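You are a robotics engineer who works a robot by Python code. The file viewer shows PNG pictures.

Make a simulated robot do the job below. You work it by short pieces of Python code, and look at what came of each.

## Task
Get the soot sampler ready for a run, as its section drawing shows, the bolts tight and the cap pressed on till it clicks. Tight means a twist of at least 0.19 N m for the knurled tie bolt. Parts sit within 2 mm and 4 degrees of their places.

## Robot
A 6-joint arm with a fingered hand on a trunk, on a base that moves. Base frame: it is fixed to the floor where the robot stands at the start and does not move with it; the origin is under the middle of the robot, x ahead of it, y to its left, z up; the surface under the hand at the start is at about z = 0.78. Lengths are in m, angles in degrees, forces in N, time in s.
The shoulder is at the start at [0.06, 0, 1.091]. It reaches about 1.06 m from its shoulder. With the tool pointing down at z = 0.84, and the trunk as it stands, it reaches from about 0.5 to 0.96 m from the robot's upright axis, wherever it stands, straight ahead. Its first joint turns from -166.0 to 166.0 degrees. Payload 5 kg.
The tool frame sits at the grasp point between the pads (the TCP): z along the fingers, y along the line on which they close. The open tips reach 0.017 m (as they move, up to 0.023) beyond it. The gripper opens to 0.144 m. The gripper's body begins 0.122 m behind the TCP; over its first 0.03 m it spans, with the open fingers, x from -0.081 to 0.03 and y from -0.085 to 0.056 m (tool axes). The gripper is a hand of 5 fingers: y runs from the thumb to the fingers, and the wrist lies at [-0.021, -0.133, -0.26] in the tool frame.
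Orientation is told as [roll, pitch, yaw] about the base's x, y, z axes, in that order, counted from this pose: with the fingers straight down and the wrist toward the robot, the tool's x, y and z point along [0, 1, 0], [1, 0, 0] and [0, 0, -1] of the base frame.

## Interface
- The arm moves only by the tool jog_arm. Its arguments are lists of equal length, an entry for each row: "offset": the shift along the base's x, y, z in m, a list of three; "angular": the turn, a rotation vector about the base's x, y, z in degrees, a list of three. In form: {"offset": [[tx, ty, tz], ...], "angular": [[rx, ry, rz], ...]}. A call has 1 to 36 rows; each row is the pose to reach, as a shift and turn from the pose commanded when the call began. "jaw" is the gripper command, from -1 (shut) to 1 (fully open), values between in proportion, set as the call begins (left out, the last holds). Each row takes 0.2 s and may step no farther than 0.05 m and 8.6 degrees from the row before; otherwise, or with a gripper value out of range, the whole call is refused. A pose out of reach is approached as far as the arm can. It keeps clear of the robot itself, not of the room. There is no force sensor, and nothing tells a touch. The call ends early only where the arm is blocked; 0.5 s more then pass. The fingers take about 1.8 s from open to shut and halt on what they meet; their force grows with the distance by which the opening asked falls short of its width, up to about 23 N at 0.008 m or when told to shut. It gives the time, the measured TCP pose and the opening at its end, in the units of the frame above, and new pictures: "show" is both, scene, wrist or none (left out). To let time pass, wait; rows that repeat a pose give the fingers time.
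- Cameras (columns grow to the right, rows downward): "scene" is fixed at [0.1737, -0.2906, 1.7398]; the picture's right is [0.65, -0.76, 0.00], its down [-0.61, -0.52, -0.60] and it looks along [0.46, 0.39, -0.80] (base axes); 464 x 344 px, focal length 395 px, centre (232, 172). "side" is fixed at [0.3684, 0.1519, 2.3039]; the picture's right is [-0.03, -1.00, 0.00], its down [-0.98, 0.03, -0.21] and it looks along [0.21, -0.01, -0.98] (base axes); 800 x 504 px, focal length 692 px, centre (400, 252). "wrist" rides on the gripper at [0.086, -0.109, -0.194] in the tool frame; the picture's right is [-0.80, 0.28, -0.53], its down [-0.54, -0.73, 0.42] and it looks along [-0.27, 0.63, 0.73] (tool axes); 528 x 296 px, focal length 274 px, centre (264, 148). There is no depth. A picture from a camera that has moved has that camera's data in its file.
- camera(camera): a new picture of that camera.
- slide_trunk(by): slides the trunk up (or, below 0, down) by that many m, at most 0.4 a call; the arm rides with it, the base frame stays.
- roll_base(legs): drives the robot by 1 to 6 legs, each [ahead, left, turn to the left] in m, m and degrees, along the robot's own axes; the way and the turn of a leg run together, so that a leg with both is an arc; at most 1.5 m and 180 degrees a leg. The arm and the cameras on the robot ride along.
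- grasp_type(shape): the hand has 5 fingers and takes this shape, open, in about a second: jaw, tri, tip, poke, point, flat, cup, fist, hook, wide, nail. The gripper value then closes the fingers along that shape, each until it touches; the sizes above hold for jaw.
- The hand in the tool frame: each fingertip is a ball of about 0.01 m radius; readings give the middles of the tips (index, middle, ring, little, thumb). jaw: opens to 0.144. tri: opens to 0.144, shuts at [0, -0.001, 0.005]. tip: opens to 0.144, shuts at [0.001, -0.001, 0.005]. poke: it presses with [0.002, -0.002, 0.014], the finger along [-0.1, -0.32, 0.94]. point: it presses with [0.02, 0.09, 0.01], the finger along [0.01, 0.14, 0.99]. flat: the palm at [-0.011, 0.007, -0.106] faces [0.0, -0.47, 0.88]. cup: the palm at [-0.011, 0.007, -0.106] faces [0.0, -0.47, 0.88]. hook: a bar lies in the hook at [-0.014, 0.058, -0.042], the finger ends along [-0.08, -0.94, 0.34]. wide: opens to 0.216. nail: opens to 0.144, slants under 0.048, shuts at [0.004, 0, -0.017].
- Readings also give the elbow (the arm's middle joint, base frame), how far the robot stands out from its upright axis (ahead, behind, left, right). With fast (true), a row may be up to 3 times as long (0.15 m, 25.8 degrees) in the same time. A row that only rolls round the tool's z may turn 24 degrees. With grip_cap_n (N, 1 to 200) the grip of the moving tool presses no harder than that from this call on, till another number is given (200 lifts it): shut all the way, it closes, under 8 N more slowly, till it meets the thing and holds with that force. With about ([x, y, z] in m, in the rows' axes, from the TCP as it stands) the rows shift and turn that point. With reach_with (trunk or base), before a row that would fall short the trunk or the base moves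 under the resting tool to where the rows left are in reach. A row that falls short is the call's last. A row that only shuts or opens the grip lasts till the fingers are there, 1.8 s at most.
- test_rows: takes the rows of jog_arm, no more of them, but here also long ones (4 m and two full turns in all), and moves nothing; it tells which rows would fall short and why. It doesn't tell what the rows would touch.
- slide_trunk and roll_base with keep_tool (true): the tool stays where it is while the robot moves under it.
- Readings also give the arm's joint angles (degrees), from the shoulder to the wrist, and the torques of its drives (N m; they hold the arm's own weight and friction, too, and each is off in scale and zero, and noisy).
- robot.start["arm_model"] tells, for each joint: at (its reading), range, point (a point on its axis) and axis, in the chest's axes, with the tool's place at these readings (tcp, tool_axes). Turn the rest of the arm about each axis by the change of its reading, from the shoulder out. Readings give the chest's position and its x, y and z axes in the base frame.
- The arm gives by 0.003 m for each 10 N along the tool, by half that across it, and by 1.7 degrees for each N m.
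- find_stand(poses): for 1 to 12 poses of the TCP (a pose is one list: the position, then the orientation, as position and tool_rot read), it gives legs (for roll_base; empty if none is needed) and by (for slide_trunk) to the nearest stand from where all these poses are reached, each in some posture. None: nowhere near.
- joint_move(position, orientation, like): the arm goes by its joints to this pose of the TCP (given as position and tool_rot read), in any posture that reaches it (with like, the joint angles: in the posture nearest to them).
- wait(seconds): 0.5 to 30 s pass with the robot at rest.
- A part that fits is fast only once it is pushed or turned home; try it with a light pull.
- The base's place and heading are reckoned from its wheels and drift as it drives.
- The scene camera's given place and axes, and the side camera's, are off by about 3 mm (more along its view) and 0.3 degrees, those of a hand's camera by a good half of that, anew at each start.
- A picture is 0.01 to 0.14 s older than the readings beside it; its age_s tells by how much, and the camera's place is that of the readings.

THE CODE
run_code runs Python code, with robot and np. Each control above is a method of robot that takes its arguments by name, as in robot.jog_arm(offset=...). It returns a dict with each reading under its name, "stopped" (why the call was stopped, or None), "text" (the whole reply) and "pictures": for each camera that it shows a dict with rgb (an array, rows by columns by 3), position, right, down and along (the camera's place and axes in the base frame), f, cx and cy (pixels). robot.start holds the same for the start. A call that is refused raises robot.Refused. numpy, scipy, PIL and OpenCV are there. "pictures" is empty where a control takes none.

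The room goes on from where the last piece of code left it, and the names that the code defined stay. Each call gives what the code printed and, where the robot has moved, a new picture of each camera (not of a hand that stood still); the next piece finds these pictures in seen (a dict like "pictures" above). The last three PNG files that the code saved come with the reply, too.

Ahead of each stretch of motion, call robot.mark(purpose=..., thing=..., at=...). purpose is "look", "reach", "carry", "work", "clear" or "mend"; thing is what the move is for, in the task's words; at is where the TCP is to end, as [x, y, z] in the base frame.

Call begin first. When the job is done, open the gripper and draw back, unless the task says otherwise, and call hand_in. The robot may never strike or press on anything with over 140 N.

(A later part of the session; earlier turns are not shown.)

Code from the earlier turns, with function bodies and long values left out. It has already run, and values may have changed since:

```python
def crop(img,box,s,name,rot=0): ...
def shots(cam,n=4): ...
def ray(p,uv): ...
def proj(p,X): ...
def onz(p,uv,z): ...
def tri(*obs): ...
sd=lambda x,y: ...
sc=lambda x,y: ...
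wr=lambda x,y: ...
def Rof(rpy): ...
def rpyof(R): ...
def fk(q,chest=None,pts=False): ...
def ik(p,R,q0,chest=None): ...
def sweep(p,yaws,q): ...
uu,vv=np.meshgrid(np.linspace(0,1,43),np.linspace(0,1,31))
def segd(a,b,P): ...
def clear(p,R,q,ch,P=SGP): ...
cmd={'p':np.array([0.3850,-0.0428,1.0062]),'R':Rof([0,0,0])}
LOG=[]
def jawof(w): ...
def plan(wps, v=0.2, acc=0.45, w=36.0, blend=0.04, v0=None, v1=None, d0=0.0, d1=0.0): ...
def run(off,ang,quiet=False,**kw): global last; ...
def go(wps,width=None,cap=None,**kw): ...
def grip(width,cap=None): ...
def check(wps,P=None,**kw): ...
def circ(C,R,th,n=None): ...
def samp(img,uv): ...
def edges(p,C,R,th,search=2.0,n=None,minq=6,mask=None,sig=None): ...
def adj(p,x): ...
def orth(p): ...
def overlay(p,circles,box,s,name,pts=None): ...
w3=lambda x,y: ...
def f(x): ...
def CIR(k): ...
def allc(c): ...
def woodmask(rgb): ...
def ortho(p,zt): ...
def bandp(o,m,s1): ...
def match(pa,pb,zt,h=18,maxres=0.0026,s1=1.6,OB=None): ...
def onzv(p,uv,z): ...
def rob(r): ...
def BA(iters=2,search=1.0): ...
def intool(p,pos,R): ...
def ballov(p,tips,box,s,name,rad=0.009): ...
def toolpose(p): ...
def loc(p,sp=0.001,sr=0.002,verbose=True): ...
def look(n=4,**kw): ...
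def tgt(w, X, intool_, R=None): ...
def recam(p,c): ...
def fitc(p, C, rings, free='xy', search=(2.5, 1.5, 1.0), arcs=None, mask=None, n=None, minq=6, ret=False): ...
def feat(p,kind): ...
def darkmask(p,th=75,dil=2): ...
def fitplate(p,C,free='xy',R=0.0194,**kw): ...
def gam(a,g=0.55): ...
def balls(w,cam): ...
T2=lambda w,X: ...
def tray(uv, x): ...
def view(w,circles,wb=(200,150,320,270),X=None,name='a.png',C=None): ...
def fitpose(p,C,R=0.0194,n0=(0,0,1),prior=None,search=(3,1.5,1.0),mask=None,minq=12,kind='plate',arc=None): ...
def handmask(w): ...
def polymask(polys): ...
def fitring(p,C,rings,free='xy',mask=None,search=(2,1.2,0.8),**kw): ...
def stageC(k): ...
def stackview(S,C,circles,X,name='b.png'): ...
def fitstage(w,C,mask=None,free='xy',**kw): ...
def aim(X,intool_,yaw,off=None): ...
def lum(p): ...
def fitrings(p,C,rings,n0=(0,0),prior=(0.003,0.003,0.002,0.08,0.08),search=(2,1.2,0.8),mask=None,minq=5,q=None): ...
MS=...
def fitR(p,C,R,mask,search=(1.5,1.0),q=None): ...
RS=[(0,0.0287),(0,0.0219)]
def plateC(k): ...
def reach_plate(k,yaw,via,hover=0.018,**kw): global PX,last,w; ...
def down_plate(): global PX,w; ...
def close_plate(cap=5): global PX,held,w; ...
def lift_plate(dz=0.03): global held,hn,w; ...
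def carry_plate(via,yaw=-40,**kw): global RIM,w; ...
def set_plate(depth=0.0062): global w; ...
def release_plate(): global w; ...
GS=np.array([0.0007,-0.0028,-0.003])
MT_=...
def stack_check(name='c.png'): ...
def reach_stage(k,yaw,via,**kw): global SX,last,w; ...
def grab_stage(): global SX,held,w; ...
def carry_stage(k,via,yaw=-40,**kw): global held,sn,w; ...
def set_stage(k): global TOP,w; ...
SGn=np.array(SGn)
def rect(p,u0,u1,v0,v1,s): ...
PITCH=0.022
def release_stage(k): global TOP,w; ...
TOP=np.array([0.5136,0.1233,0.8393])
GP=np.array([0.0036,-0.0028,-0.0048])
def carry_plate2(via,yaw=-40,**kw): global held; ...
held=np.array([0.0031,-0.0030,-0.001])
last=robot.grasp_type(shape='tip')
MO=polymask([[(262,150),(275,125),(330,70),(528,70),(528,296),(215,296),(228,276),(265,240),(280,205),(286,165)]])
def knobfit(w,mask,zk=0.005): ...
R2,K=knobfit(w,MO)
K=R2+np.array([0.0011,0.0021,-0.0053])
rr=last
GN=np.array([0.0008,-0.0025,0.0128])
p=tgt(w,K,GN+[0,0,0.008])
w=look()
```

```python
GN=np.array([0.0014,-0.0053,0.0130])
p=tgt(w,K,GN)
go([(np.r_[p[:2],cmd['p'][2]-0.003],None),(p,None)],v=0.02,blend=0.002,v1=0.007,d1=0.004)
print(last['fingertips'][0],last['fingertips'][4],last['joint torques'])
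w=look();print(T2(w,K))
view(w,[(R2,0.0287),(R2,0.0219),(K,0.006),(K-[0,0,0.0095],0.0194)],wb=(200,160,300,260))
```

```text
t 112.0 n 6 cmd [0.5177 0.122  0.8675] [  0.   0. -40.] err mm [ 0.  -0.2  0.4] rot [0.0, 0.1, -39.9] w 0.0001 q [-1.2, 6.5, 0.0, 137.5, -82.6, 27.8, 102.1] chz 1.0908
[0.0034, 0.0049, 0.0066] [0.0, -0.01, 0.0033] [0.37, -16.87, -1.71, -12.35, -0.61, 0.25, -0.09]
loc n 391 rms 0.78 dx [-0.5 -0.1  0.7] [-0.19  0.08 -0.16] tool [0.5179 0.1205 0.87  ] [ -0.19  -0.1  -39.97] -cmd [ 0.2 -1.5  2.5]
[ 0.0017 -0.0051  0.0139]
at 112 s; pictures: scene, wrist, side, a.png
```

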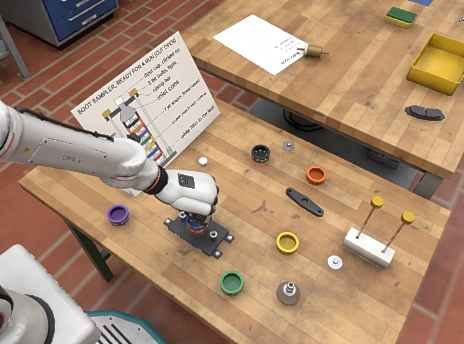

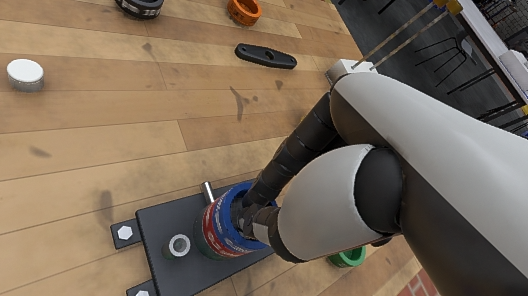

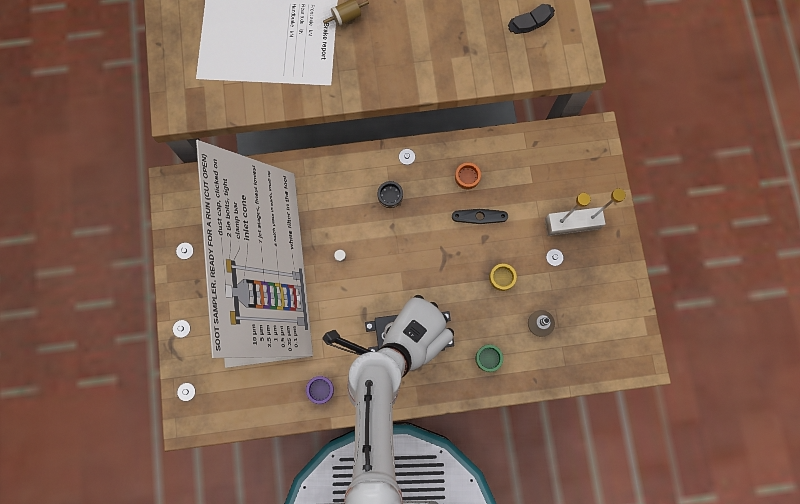

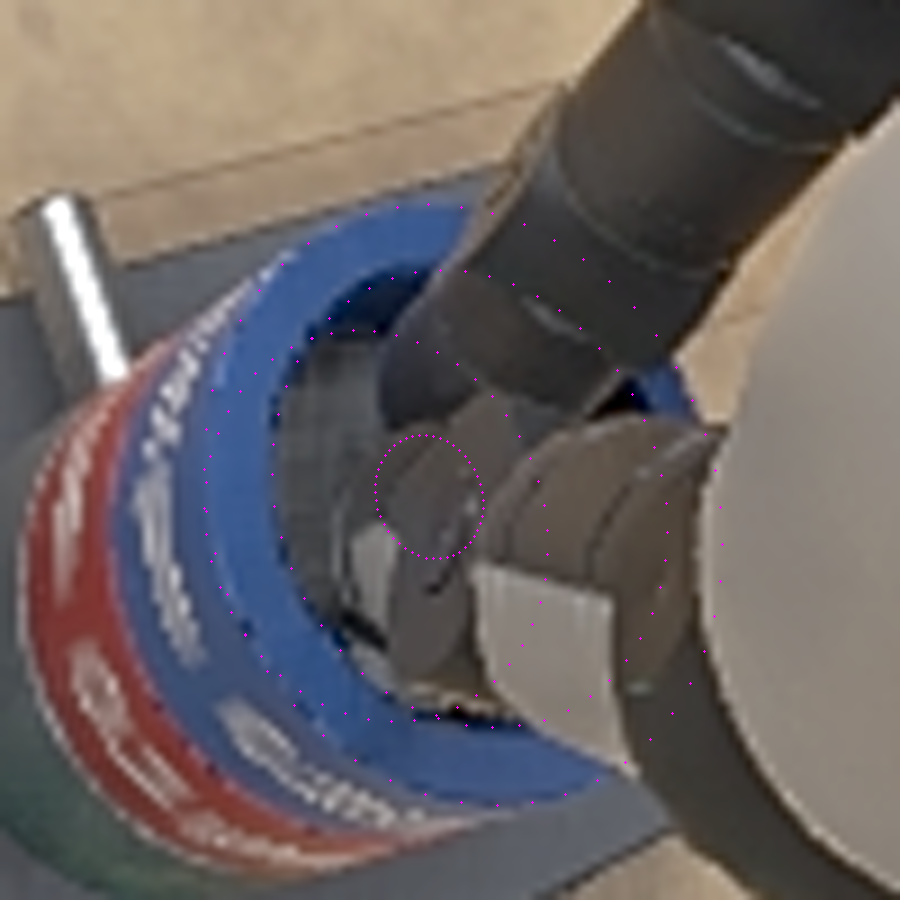

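```python
go([(cmd['p']+[-0.0011,-0.0023,-0.0002],None)],v=0.004)
print(last['fingertips'][0],last['fingertips'][4],last['joint torques'])
w=look();print(T2(w,K))
view(w,[(R2,0.0287),(R2,0.0219),(R2-[0,0,0.0148],0.0194)],wb=(200,160,300,260),name='b.png')
go([(cmd['p']+[0,0,0.034],None)],v=0.06,v0=0.02,d0=0.003)
w=look(6)
MC=polymask([[(240,204),(250,185),(275,140),(330,70),(528,70),(528,296),(260,296),(244,246),(238,232),(238,214)]])
R2,K=knobfit(w,MC)
```

```text
t 113.1 n 4 cmd [0.5166 0.1197 0.8673] [  0.   0. -40.] err mm [-0.7 -0.4 -0.1] rot [0.1, 0.1, -39.9] w 0.0001 q [-0.7, 6.3, 0.0, 137.8, -82.8, 27.5, 102.1] chz 1.0908
[0.0034, 0.0049, 0.0066] [0.0, -0.01, 0.0033] [1.05, -16.52, -1.7, -11.89, -0.65, 0.43, -0.17]
loc n 388 rms 0.78 dx [-0.3 -0.8 -0.2] [-0.16  0.03 -0.04] tool [0.5165 0.1179 0.87  ] [ -0.13  -0.08 -39.96] -cmd [-0.1 -1.8  2.7]
[ 0.0045 -0.0058  0.014 ]
t 114.3 n 4 cmd [0.5166 0.1197 0.9013] [  0.   0. -40.] err mm [-1.5 -0.5  0.4] rot [0.1, 0.0, -39.9] w 0.0001 q [-0.8, 1.4, 0.0, 137.2, -72.2, 29.8, 89.3] chz 1.0907
loc n 430 rms 0.82 dx [-0.2 -0.1  0.8] [-0.2  -0.04 -0.13] tool [0.5155 0.1181 0.903 ] [ -0.15  -0.16 -39.95] -cmd [-1.1 -1.6  1.7]
rim [0.514  0.123  0.8613] {'n': 102, 'med': 0.31, 'bias': [0.06, 0.06], 'sd': [0.1, 0.1, 0.0, 0.0, 0.0]}
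knob off [ 0.3812 -0.1442 -5.    ] {'n': 100, 'med': 0.19, 'bias': [0.05], 'sd': [0.1, 0.1, 0.0, 0.0, 0.0]}
at 114 s; pictures: scene, wrist, side, b.png, a.png
```

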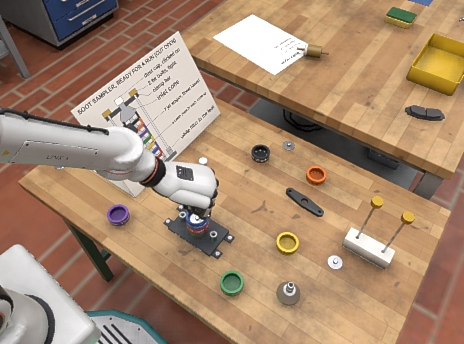

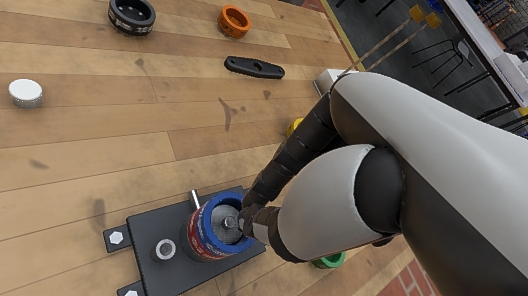

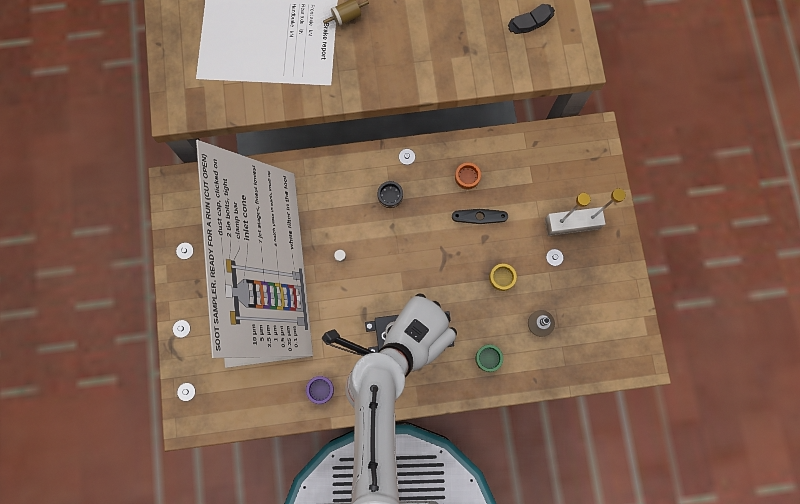

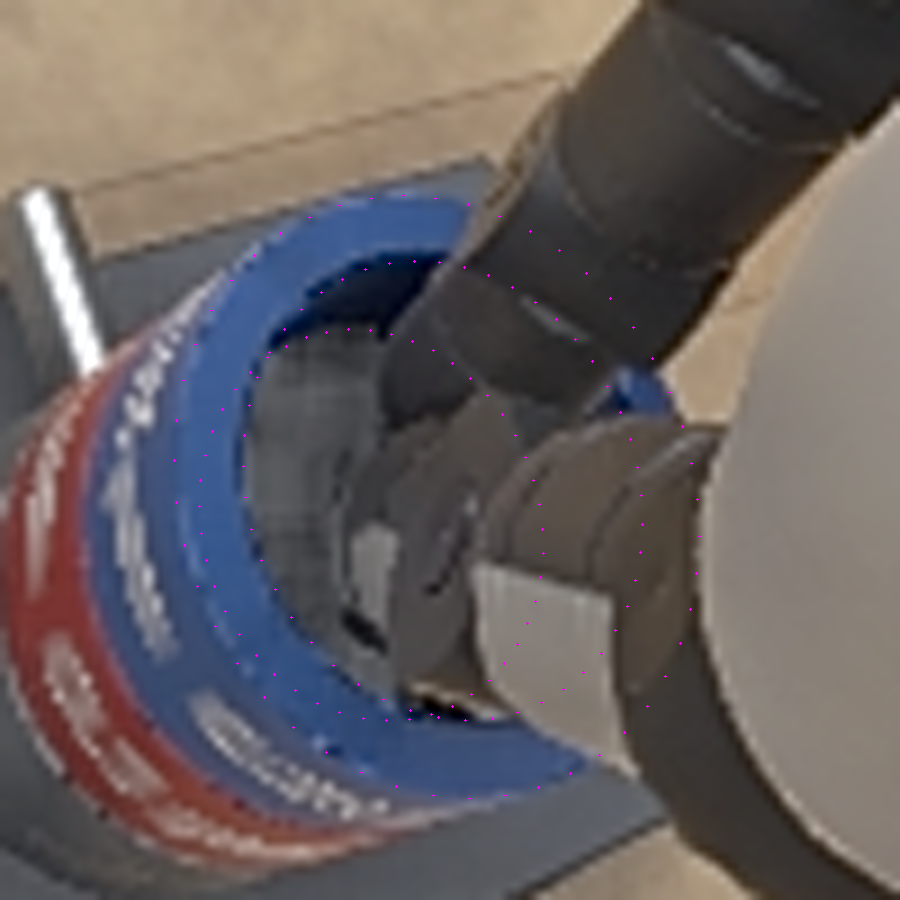

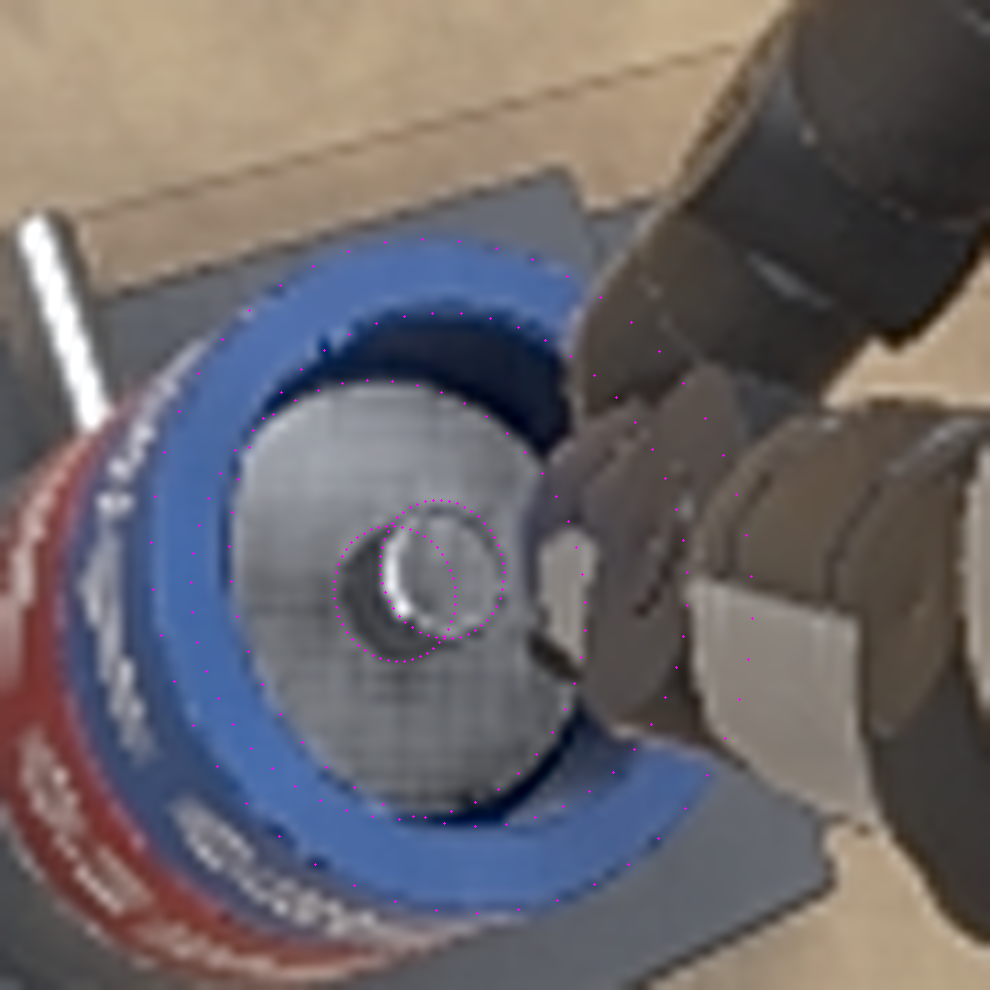

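```python
CHK=[]
def stack_check(name='c.png'):
    S=recam(shots('side',4),'S');C=recam(shots('scene',4),'C');CHK.append((TOP.copy(),S,C))
    stackview(S,C,[(TOP,0.0287),(TOP,0.0219),(TOP-[0,0,0.005],0.006)],TOP,name)
    for nm,P_ in(('side',S),('scene',C)):
        X,n,info=fitrings(P_,TOP,RS,prior=(0.003,0.003,1e-5,1e-4,1e-4),q=P_,search=(1.2,0.8));print(nm,'top',(X-TOP)*1e3,info['n'],info['med'])
        if nm=='side':
            Y,n,info=fitrings(P_,TOP-[0,0,0.015],[(0,0.019)],prior=(0.003,0.003,1e-5,1e-4,1e-4),search=(1.2,0.8),minq=15);print('  plate',(Y-X)*1e3,info['n'],info['med'])
def reach_stage(k,yaw,via,shape=True,**kw):
    global last,w,SX
    X=stageC(k);robot.mark(purpose='reach',thing=k+' jet stage',at=[round(X[0],3),round(X[1],3),0.804])
    if shape: last=robot.grasp_type(shape='tip')
    p=aim(X,[GS[0],GS[1],0.030],yaw)
    wp=via+[(p+[0,0,0.03],yaw),(p,yaw)]
    check(wp,**kw);go(wp,width=0.072,cap=12,**kw)
    w=look()
    SX,n,info=fitrings(w,X,RS,mask=MT_,prior=(0.003,0.003,1e-5,1e-4,1e-4),search=(3,1.5,0.8));print(SX,info,T2(w,SX),w['tips'])
    wg=dict(w);wg['rgb']=gam(w['rgb'],0.7)
    overlay(wg,[(SX,0.0287),(SX,0.0219)],(185,160,305,280),8,'a.png',w['_pts'])
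    stack_check()
TOP=np.array([0.5138,0.1231,0.8613])
reach_stage('yellow',-58,[([0.57,0.03,0.905],-50)],shape=False,v=0.18,blend=0.04)
```

```text
rows 10 qmin [  0.   2.   0. 106. -72.  29.  80.] qmax [ 19.  31.   0. 136. -66.  31.  89.] maxstep [3. 4. 0. 5. 3. 1. 4.] clear [0.269 0.207 0.185]
every row is in reach
fingertips at the last pose, as now bent (base frame): [[0.638, -0.091, 0.83], [0.621, -0.092, 0.92], [0.599, -0.102, 0.929], [0.584, -0.109, 0.936], [0.628, -0.079, 0.832]]
t 116.9 n 10 cmd [ 0.6328 -0.0878  0.8366] [  0.   0. -58.] err mm [-0.1 -0.3 -0.9] rot [-0.1, 0.1, -57.6] w 0.071 q [19.0, 31.0, 0.0, 106.6, -70.2, 28.9, 85.8] chz 1.0916
loc n 188 rms 0.72 dx [-1.6  0.2 -0.3] [-0.2   0.08 -0.12] tool [ 0.6318 -0.0894  0.8383] [ -0.22  -0.06 -57.78] -cmd [-0.9 -1.6  1.6]
[ 0.6318 -0.0861  0.8084] {'n': 159, 'med': 0.19, 'bias': [-0.08, -0.08], 'sd': [0.1, 0.1, 0.0, 0.0, 0.0]} [ 0.0018 -0.0029  0.0298] [[ 0.0002  0.0458  0.0061]
 [ 0.0001 -0.0471  0.004 ]]
side top [ 0.4702 -0.1963 -0.    ] 198 0.26
  plate [ -0.0645  -0.7189 -14.9999] 100 0.19
scene top [ 0.0293 -0.3007 -0.    ] 190 0.18
at 117 s; pictures: scene, wrist, side, a.png, c.png
```

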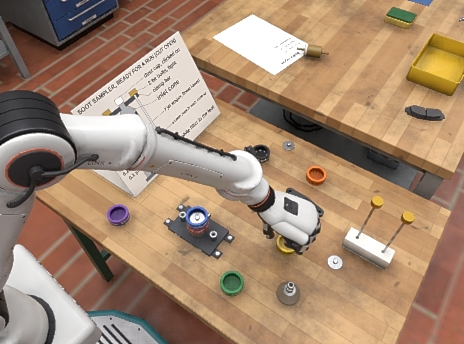

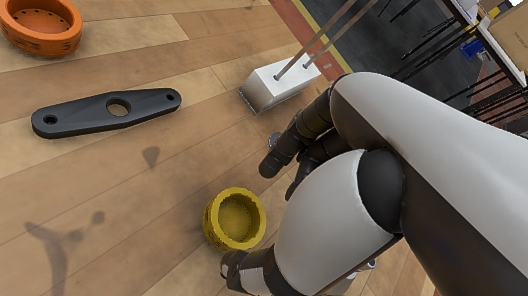

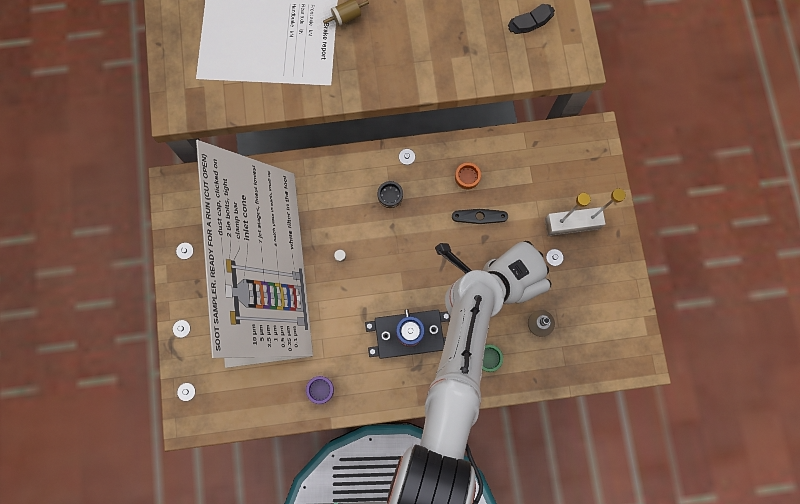

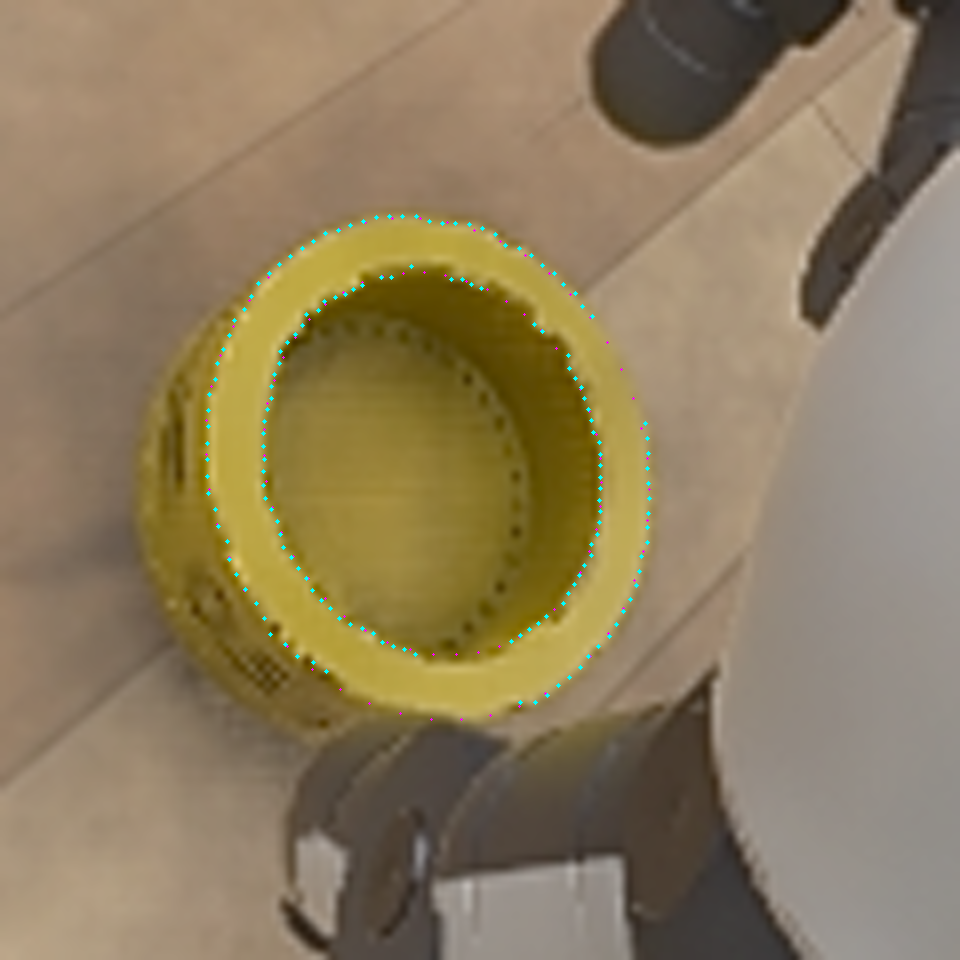

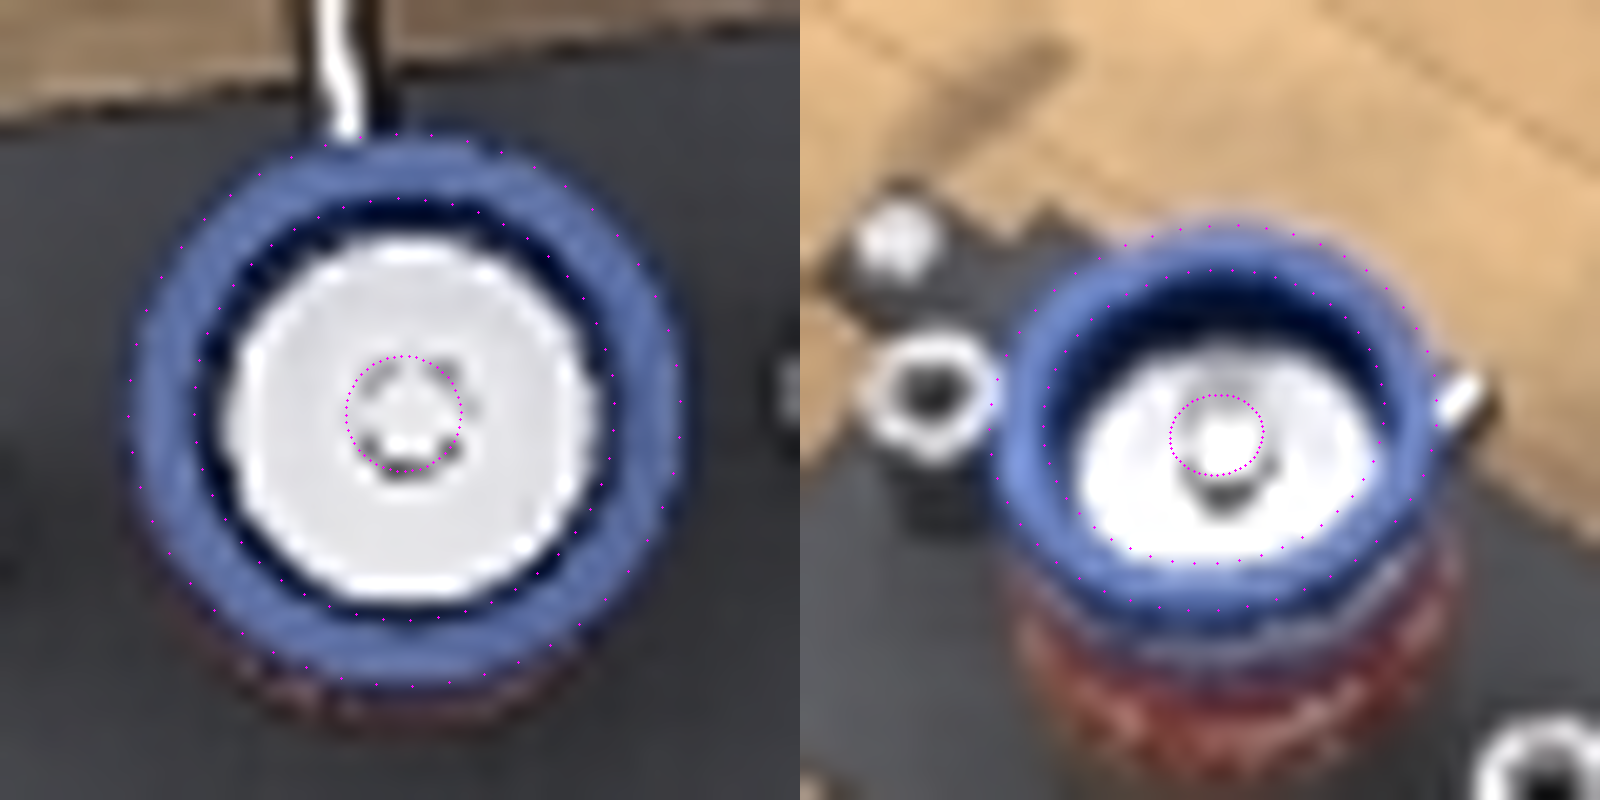

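```python
def set_stage(k):
    global w,TOP
    AX_=TOP.copy();AX_[:2]=0.5*(TOP[:2]+np.array([0.5136,0.1231]))
    p=tgt(w,AX_+[0,0,0.0215]+np.r_[sn[:2]*0.015,0],held)
    go([(np.r_[p[:2],cmd['p'][2]-0.005],None),(p,None)],v=0.02,blend=0.002,v1=0.009,d1=0.006)
    print(last['fingertips'][0],last['fingertips'][4],last['joint torques'],LOG[-2][2]['joint torques'])
    w=look()
    X,n,info=fitrings(w,TOP+[0,0,PITCH],RS,mask=MS,prior=(0.0005,0.0005,0.003,0.08,0.08));print('set',(X-TOP)*1e3,np.degrees(n[:2]),info,T2(w,X))
    wg=dict(w);wg['rgb']=gam(w['rgb'],0.7)
    overlay(wg,[(X,0.0287,n),(X,0.0219,n),(TOP,0.0287)],(190,160,300,270),8,'b.png')
    return X[2]-TOP[2]<0.0238 and np.degrees(np.linalg.norm(n[:2]))<2.2
if grab_stage():
    carry_stage('yellow',[(cmd['p']+[-0.01,0.015,0.095],-55),([0.53,0.09,0.908],-41)],v=0.18,acc=0.35,blend=0.045)
```

```text
t 118.1 n 4 cmd [ 0.6336 -0.0873  0.8038] [  0.   0. -58.] err mm [-0.3 -0.2 -0.2] rot [-0.1, 0.1, -57.7] w 0.071 q [18.9, 34.7, 0.0, 106.4, -77.0, 27.3, 94.2] chz 1.0916
t 119.6 n 1 cmd [ 0.6336 -0.0873  0.8038] [  0.   0. -58.] err mm [-0.4 -0.2 -0.4] rot [-0.1, 0.0, -57.7] w 0.0535 q [18.9, 34.7, 0.0, 106.4, -77.1, 27.3, 94.3] chz 1.0915
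tips [-0.0001, 0.0355, 0.0056] [0.0005, -0.0383, 0.0042]
loc n 144 rms 0.81 dx [-1.  -0.5  1.2] [-0.16  0.08 -0.08] tool [ 0.6324 -0.0886  0.8056] [ -0.21  -0.11 -57.82] -cmd [-1.2 -1.3  1.8]
[ 0.6322 -0.0863  0.8084] [0.3655 0.2257] {'n': 148, 'med': 0.24, 'bias': [-0.07, -0.01], 'sd': [0.1, 0.1, 0.0, 0.4, 0.2]} [ 0.0011 -0.0021 -0.0028]
rows 12 qmin [ -1.   3.   0. 106. -76.  28.  75.] qmax [ 19.  34.   0. 138. -63.  30.  94.] maxstep [3. 5. 0. 5. 5. 1. 7.] clear [0.256 0.193 0.171]
every row is in reach
fingertips at the last pose, as now bent (base frame): [[0.543, 0.099, 0.885], [0.503, 0.117, 0.965], [0.485, 0.102, 0.975], [0.475, 0.09, 0.984], [0.487, 0.146, 0.886]]
t 122.4 n 12 cmd [0.5148 0.1223 0.8906] [  0.   0. -40.] err mm [-1.8 -0.5  1.1] rot [-0.2, 0.0, -40.2] w 0.0535 q [-1.6, 2.8, 0.0, 137.6, -75.4, 29.9, 93.4] chz 1.0907
loc n 381 rms 0.81 dx [-0.6 -1.   1.2] [-0.13  0.03 -0.16] tool [0.5138 0.1208 0.8926] [ -0.45  -0.21 -40.29] -cmd [-1.1 -1.5  2.1]
held [ 0.0007 -0.0023 -0.0028] was [ 0.0011 -0.0021 -0.0028] [-0.7074  0.2552] {'n': 140, 'med': 0.22, 'bias': [-0.07, 0.02], 'sd': [0.1, 0.1, 0.0, 0.4, 0.2]}
rim [0.5142 0.1225 0.8613] {'n': 22, 'med': 0.43, 'bias': [0.04], 'sd': [0.3, 0.1, 0.0, 0.0, 0.0]} spigot off [-1.0266 -0.3859  8.1437]
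at 122 s; pictures: scene, wrist, side, b.png, a.png
```

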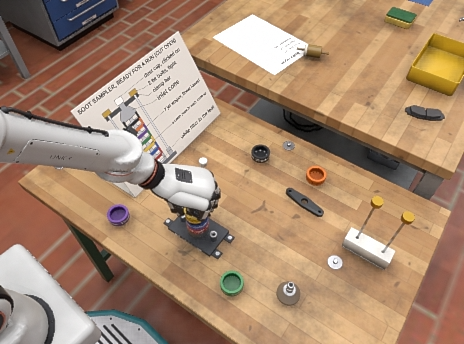

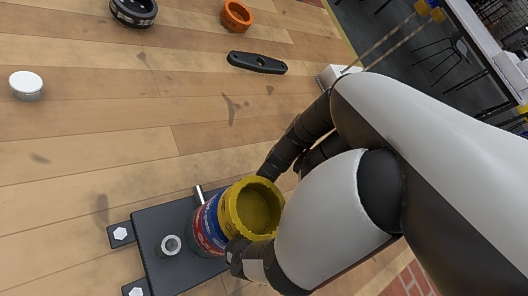

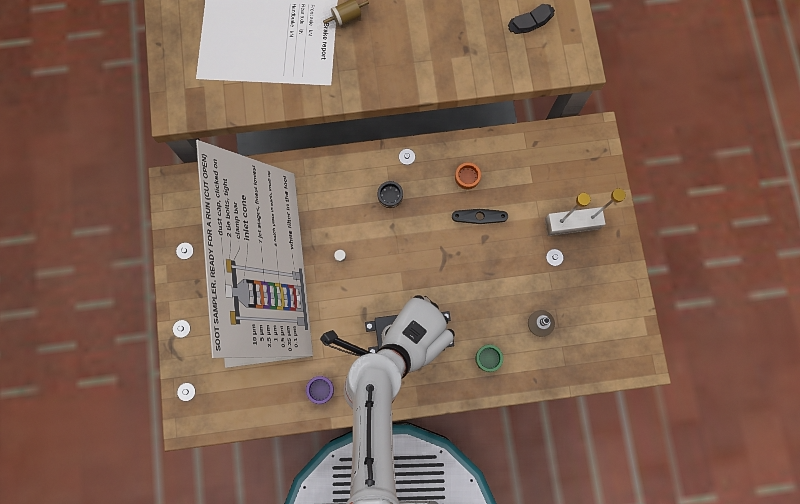

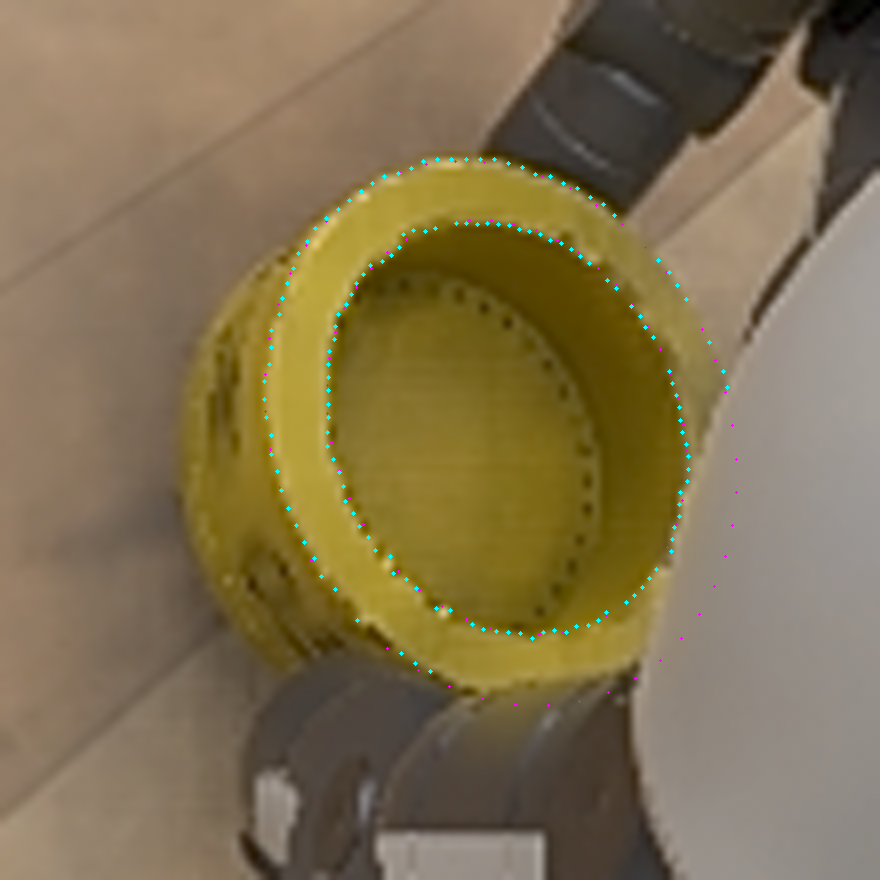

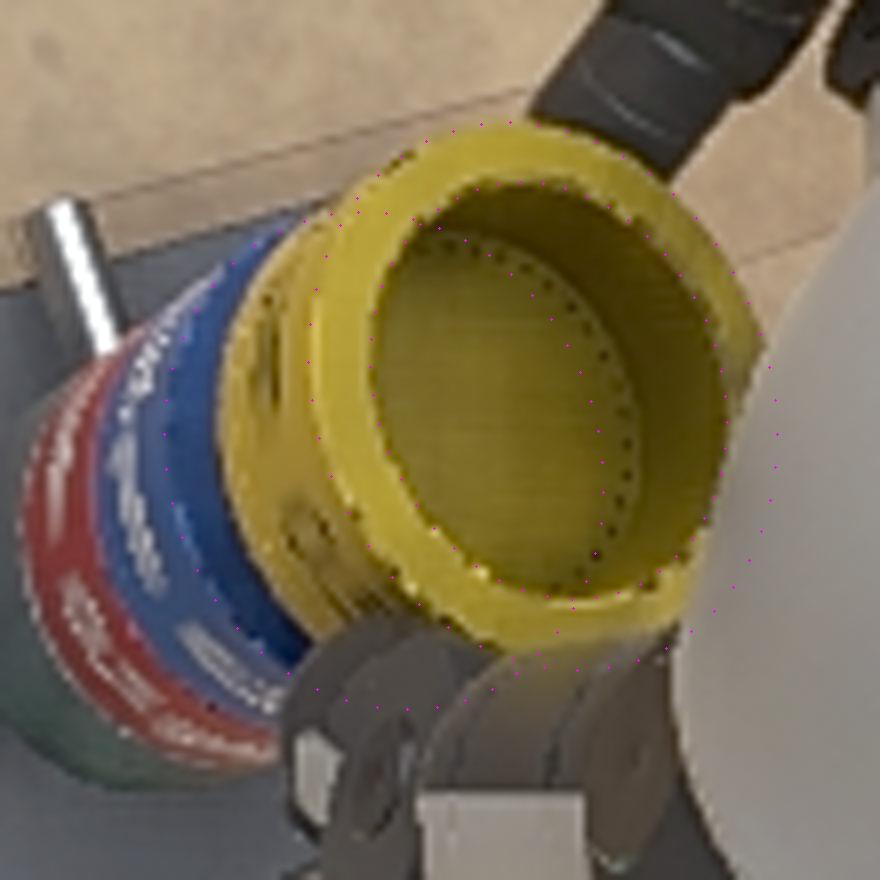

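```python
if set_stage('yellow'): release_stage('yellow')
```

```text
t 123.9 n 6 cmd [0.5159 0.1227 0.8779] [  0.   0. -40.] err mm [-1.1  0.   0.1] rot [-0.2, 0.1, -40.2] w 0.0535 q [-1.5, 4.8, 0.0, 137.5, -78.8, 29.0, 97.7] chz 1.0907
[-0.0001, 0.0355, 0.0056] [0.0005, -0.0383, 0.0042] [0.09, -16.7, -1.7, -13.78, -0.66, 0.28, -0.12] [0.77, -16.72, -1.76, -14.69, -0.87, 0.07, -0.12]
loc n 376 rms 0.79 dx [ 0.8 -0.3  0.8] [-0.1  -0.06 -0.05] tool [0.5157 0.1212 0.8803] [ -0.38  -0.04 -40.26] -cmd [-0.2 -1.5  2.3]
set [ 0.4164 -0.0894 22.0505] [-0.3564 -0.1787] {'n': 150, 'med': 0.18, 'bias': [-0.07, 0.05], 'sd': [0.1, 0.3, 0.4, 0.4, 0.3]} [ 0.0005 -0.0023 -0.0031]
t 125.4 n 1 cmd [0.5159 0.1227 0.8779] [  0.   0. -40.] err mm [0.5 0.4 0.4] rot [-0.2, 0.1, -40.2] w 0.0667 q [-1.5, 4.9, 0.0, 137.6, -79.0, 28.9, 97.9] chz 1.0907
tips [0.0005, 0.0432, 0.0054] [0.0005, -0.0462, 0.0037]
t 126.5 n 3 cmd [0.5159 0.1227 0.9159] [  0.   0. -40.] err mm [-0.4  0.6 -1. ] rot [-0.2, 0.1, -40.2] w 0.0667 q [-1.6, -0.3, 0.0, 136.4, -68.2, 32.1, 84.2] chz 1.0906
loc n 406 rms 0.83 dx [ 0.4 -0.7  0.3] [-0.22  0.02 -0.16] tool [0.5155 0.1218 0.9175] [ -0.39  -0.1  -40.23] -cmd [-0.4 -0.9  1.6]
free z [ 0.2279  0.1417 22.4952] [0.4582 0.5423] {'n': 147, 'med': 0.25, 'bias': [-0.02, 0.08], 'sd': [0.1, 0.3, 0.5, 0.5, 0.4]}
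fixed z [0.514  0.123  0.8833] {'n': 145, 'med': 0.24, 'bias': [-0.1, -0.01], 'sd': [0.1, 0.1, 0.0, 0.0, 0.0]}
at 126 s; pictures: scene, wrist, side, b.png, a.png
```

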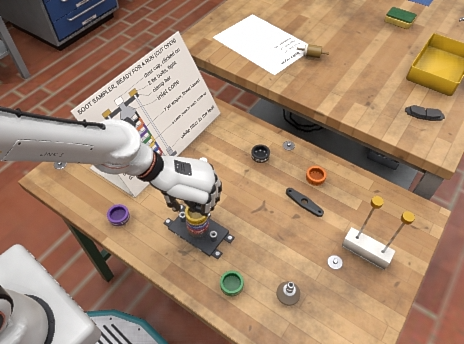

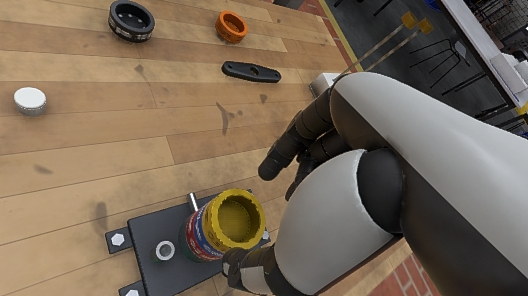

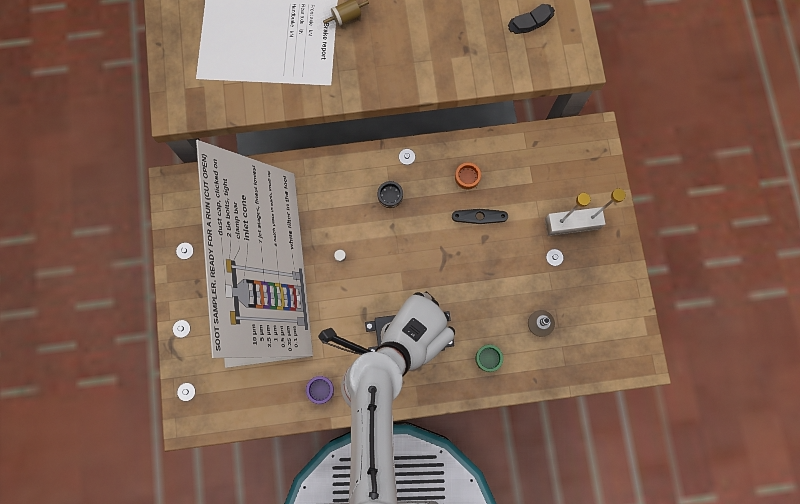

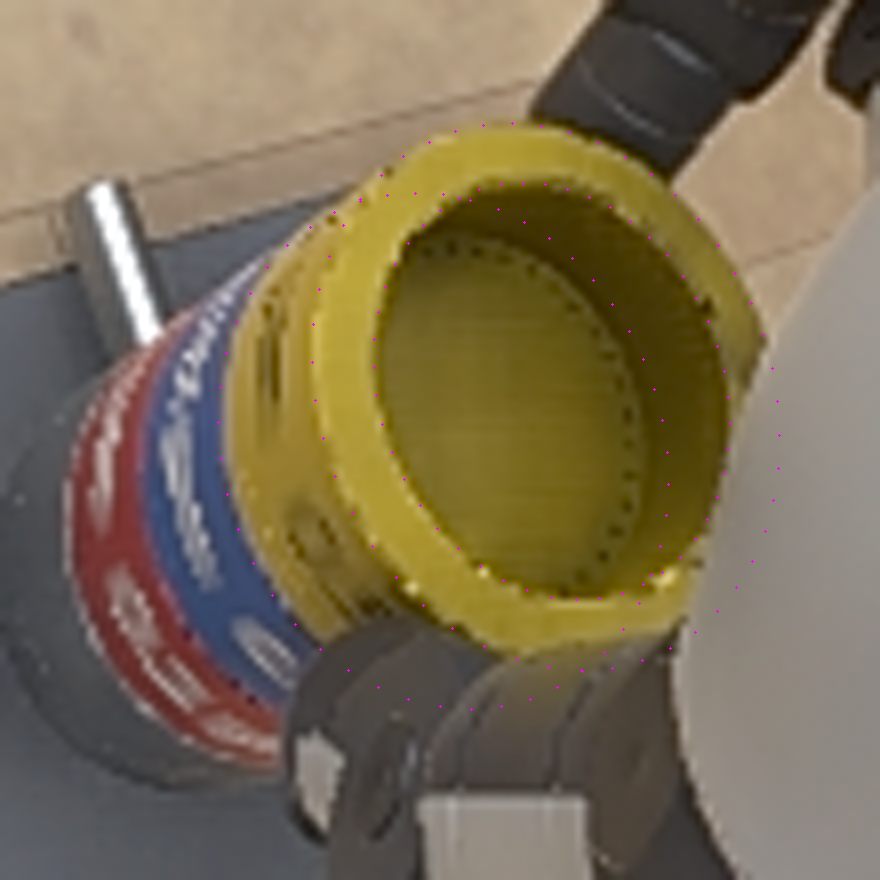

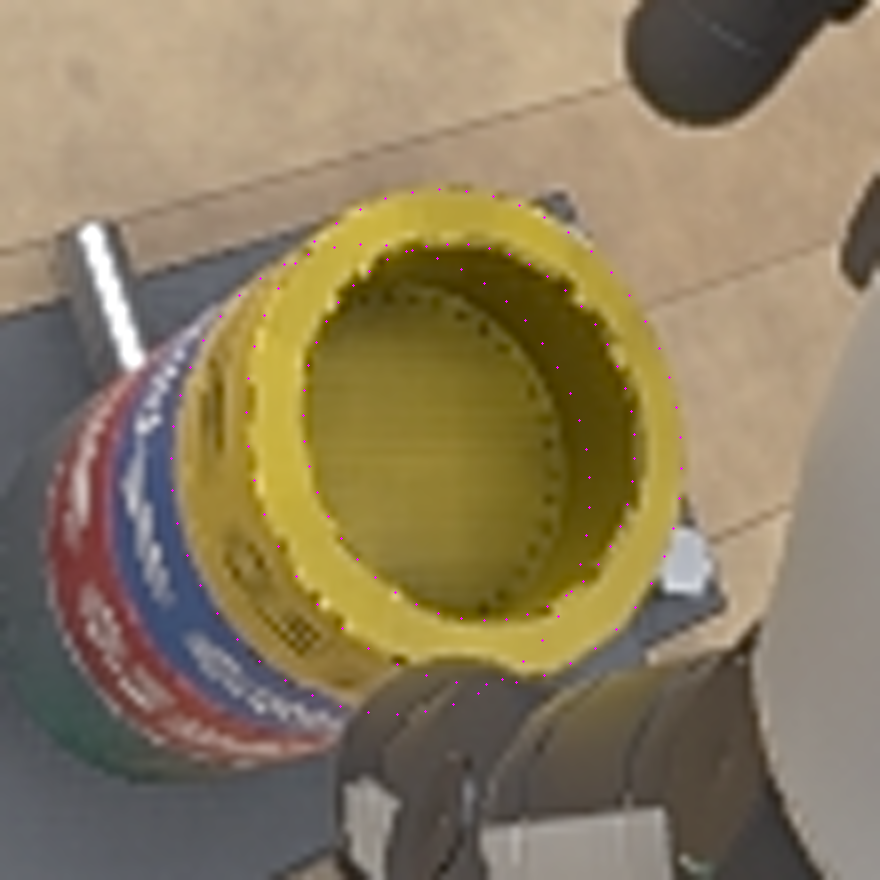

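```python
def cyl(c,r,z0,z1,n=12):
    return np.array([[c[0]+r*np.cos(a),c[1]+r*np.sin(a),z] for z in np.arange(z0,z1+1e-6,0.007) for a in np.linspace(0,2*np.pi,n,endpoint=False)])
BOLTS=np.vstack([cyl((0.747,-0.221),0.004,0.82,0.99),cyl((0.747,-0.221),0.014,0.988,1.003),cyl((0.754,-0.290),0.004,0.82,0.99),cyl((0.754,-0.290),0.014,0.988,1.003)])
SG=SGn.copy();SGP=(SG[0]+uu.reshape(-1,1)*(SG[1]-SG[0])+vv.reshape(-1,1)*(SG[3]-SG[0]))
SIGN=SGP.copy();SGP=np.vstack([SIGN,BOLTS])
def reach_plate(k,yaw,via,hover=0.018,up=0.045,**kw):
    global last,w,PX
    X=plateC(k);robot.mark(purpose='reach',thing='catch plate',at=[round(X[0],3),round(X[1],3),0.778])
    p=aim(X,[GP[0],GP[1],hover],yaw)
    wp=via+[(p+[0,0,up],yaw),(p,yaw)]
    check(wp,**kw)
    last=robot.grasp_type(shape='nail')
    go(wp,width=0.017,cap=12,**kw)
    w=look()
    PX,info=fitplate(w,X);print(PX,info,T2(w,PX),w['tips'])
    view(w,[(PX,0.0194),(PX+[0,0,0.0095],0.006)],wb=(200,160,300,260))
OFF=np.array([-0.0006,-0.0013,0.0016])
reach_plate('pl_R',-75,[([0.57,0.0,0.92],-55)],up=0.06,v=0.18,blend=0.05)
```

```text
rows 14 qmin [ -0.   0.   0.  82. -68.  32.  73.] qmax [ 26.  48.   0. 136. -60.  43.  84.] maxstep [4. 5. 0. 7. 2. 2. 3.] clear [0.05  0.096 0.015]
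every row is in reach
fingertips at the last pose, as now bent (base frame): [[0.685, -0.252, 0.796], [0.661, -0.209, 0.868], [0.638, -0.21, 0.88], [0.622, -0.212, 0.889], [0.662, -0.166, 0.797]]
t 131.4 n 14 cmd [ 0.6738 -0.2102  0.801 ] [  0.   0. -75.] err mm [ 0.9  0.2 -1.2] rot [0.1, 0.2, -75.0] w 0.0173 q [25.4, 48.3, 0.0, 81.8, -62.5, 41.2, 78.6] chz 1.0915
loc n 76 rms 0.77 dx [-2.6  0.7  0.9] [-0.06  0.08 -0.13] tool [ 0.6725 -0.2109  0.8027] [ -0.14   0.03 -75.05] -cmd [-1.3 -0.6  1.7]
[ 0.6757 -0.2084  0.7846] (61, 0.08) [ 0.0037 -0.0016  0.0181] [[ 0.0035  0.0188 -0.0157]
 [ 0.0032 -0.0207 -0.0183]]
at 131 s; pictures: scene, wrist, side, a.png
```

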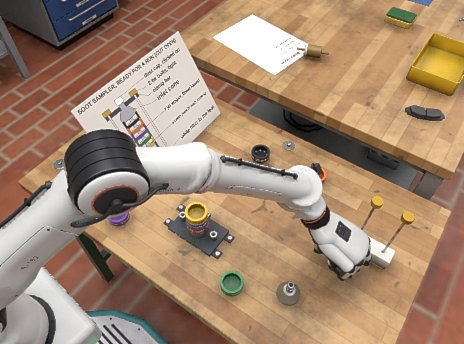

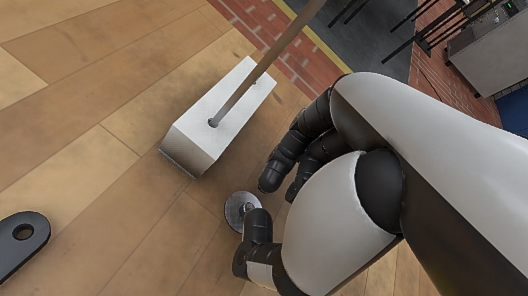

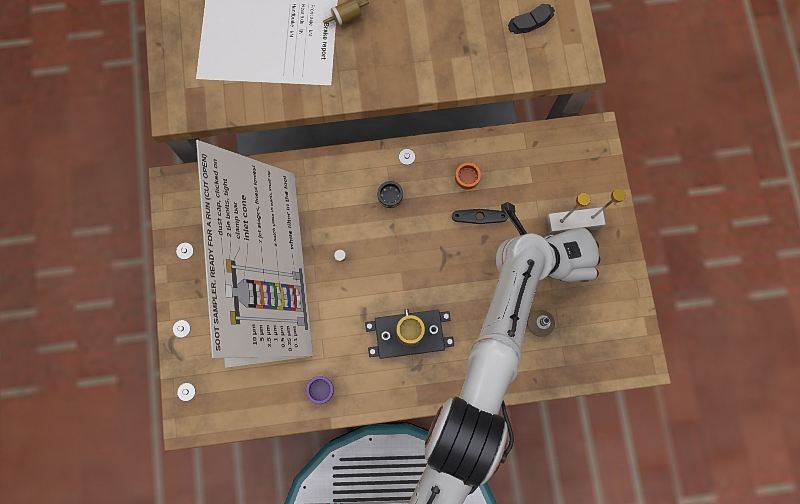

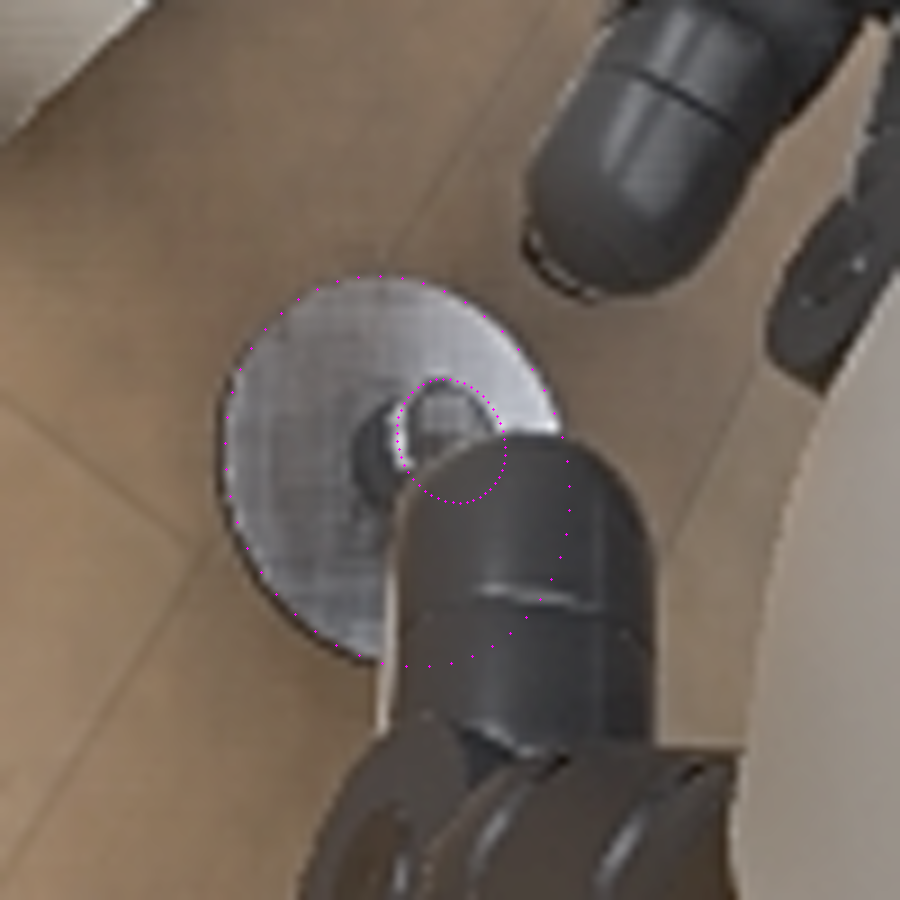

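```python
if down_plate():
    close_plate()
    if 0.0055<last['grip_width']<0.0105:
        carry_plate2([(cmd['p']+[0,0,0.06],-75),([0.60,-0.06,0.905],-60),([0.525,0.10,0.908],-41)],v=0.17,blend=0.045)
```

```text
t 133.1 n 7 cmd [ 0.6742 -0.2114  0.7781] [  0.   0. -75.] err mm [-0.5 -0.9 -1. ] rot [0.1, 0.2, -75.0] w 0.0173 q [25.5, 50.6, 0.0, 81.4, -64.1, 39.8, 81.4] chz 1.0914
[0.0035, 0.0188, -0.0157] [0.0032, -0.0207, -0.0183] [0.17, -34.55, -1.64, -15.37, -1.15, -0.26, -0.1] [1.12, -34.1, -1.8, -15.58, -1.04, -0.29, -0.18]
loc n 57 rms 0.83 dx [-2.7  0.8  0.9] [-0.09  0.18  0.02] tool [ 0.6723 -0.2118  0.7804] [ -0.14   0.07 -75.05] -cmd [-1.9 -0.5  2.3]
[ 0.6757 -0.2083  0.7846] (30, 0.08) [ 0.0042 -0.0025 -0.0042]
t 134.4 n 1 cmd [ 0.6742 -0.2114  0.7781] [  0.   0. -75.] err mm [-0.2 -0.8 -1.1] rot [0.1, 0.2, -75.0] w 0.0073 q [25.5, 50.6, 0.0, 81.3, -64.1, 39.9, 81.4] chz 1.0915
tips [0.005, 0.0117, -0.0156] [0.003, -0.0152, -0.0186]
loc n 62 rms 0.86 dx [-2.8  0.8  0.9] [-0.08  0.16  0.03] tool [ 0.6726 -0.2118  0.7803] [ -0.12   0.05 -75.05] -cmd [-1.6 -0.4  2.2]
[ 0.6755 -0.2078  0.7846] (28, 0.18) [ 0.0039 -0.0031 -0.0043] [0.37, -34.24, -1.68, -14.86, -0.92, -0.26, -0.19]
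rows 17 qmin [ -1.   2.   0.  82. -75.  29.  76.] qmax [ 25.  50.   0. 138. -61.  42.  93.] maxstep [3. 5. 0. 6. 3. 2. 4.] clear [0.055 0.095 0.015]
every row is in reach
fingertips at the last pose, as now bent (base frame): [[0.528, 0.116, 0.908], [0.504, 0.114, 0.966], [0.485, 0.099, 0.977], [0.475, 0.087, 0.985], [0.506, 0.132, 0.911]]
t 139.0 n 17 cmd [0.5148 0.1198 0.8924] [  0.   0. -40.] err mm [-0.6  0.4  0.1] rot [-0.1, 0.2, -40.1] w 0.0035 q [-1.0, 2.7, 0.0, 137.3, -74.2, 29.5, 91.9] chz 1.0906
[0.0041, 0.012, -0.0146] [0.0032, -0.0139, -0.0177]
loc n 382 rms 0.81 dx [-0.5 -0.2  0.3] [-0.18  0.03 -0.13] tool [0.5145 0.1183 0.894 ] [ -0.34   0.06 -40.2 ] -cmd [-0.3 -1.5  1.6]
rim [0.5143 0.1232 0.8833] {'n': 75, 'med': 0.2, 'bias': [-0.07, 0.05], 'sd': [0.1, 0.1, 0.0, 0.0, 0.0]}
plate [0.5138 0.1229 0.895 ] off [-0.44   -0.2484 11.7163]
fit held [ 0.0036 -0.0032 -0.0007] prior [ 0.0031 -0.0035 -0.001 ] [ 1.5303 -2.1825] 45 0.7700393512643948
at 139 s; pictures: scene, wrist, side, b.png, a.png
```

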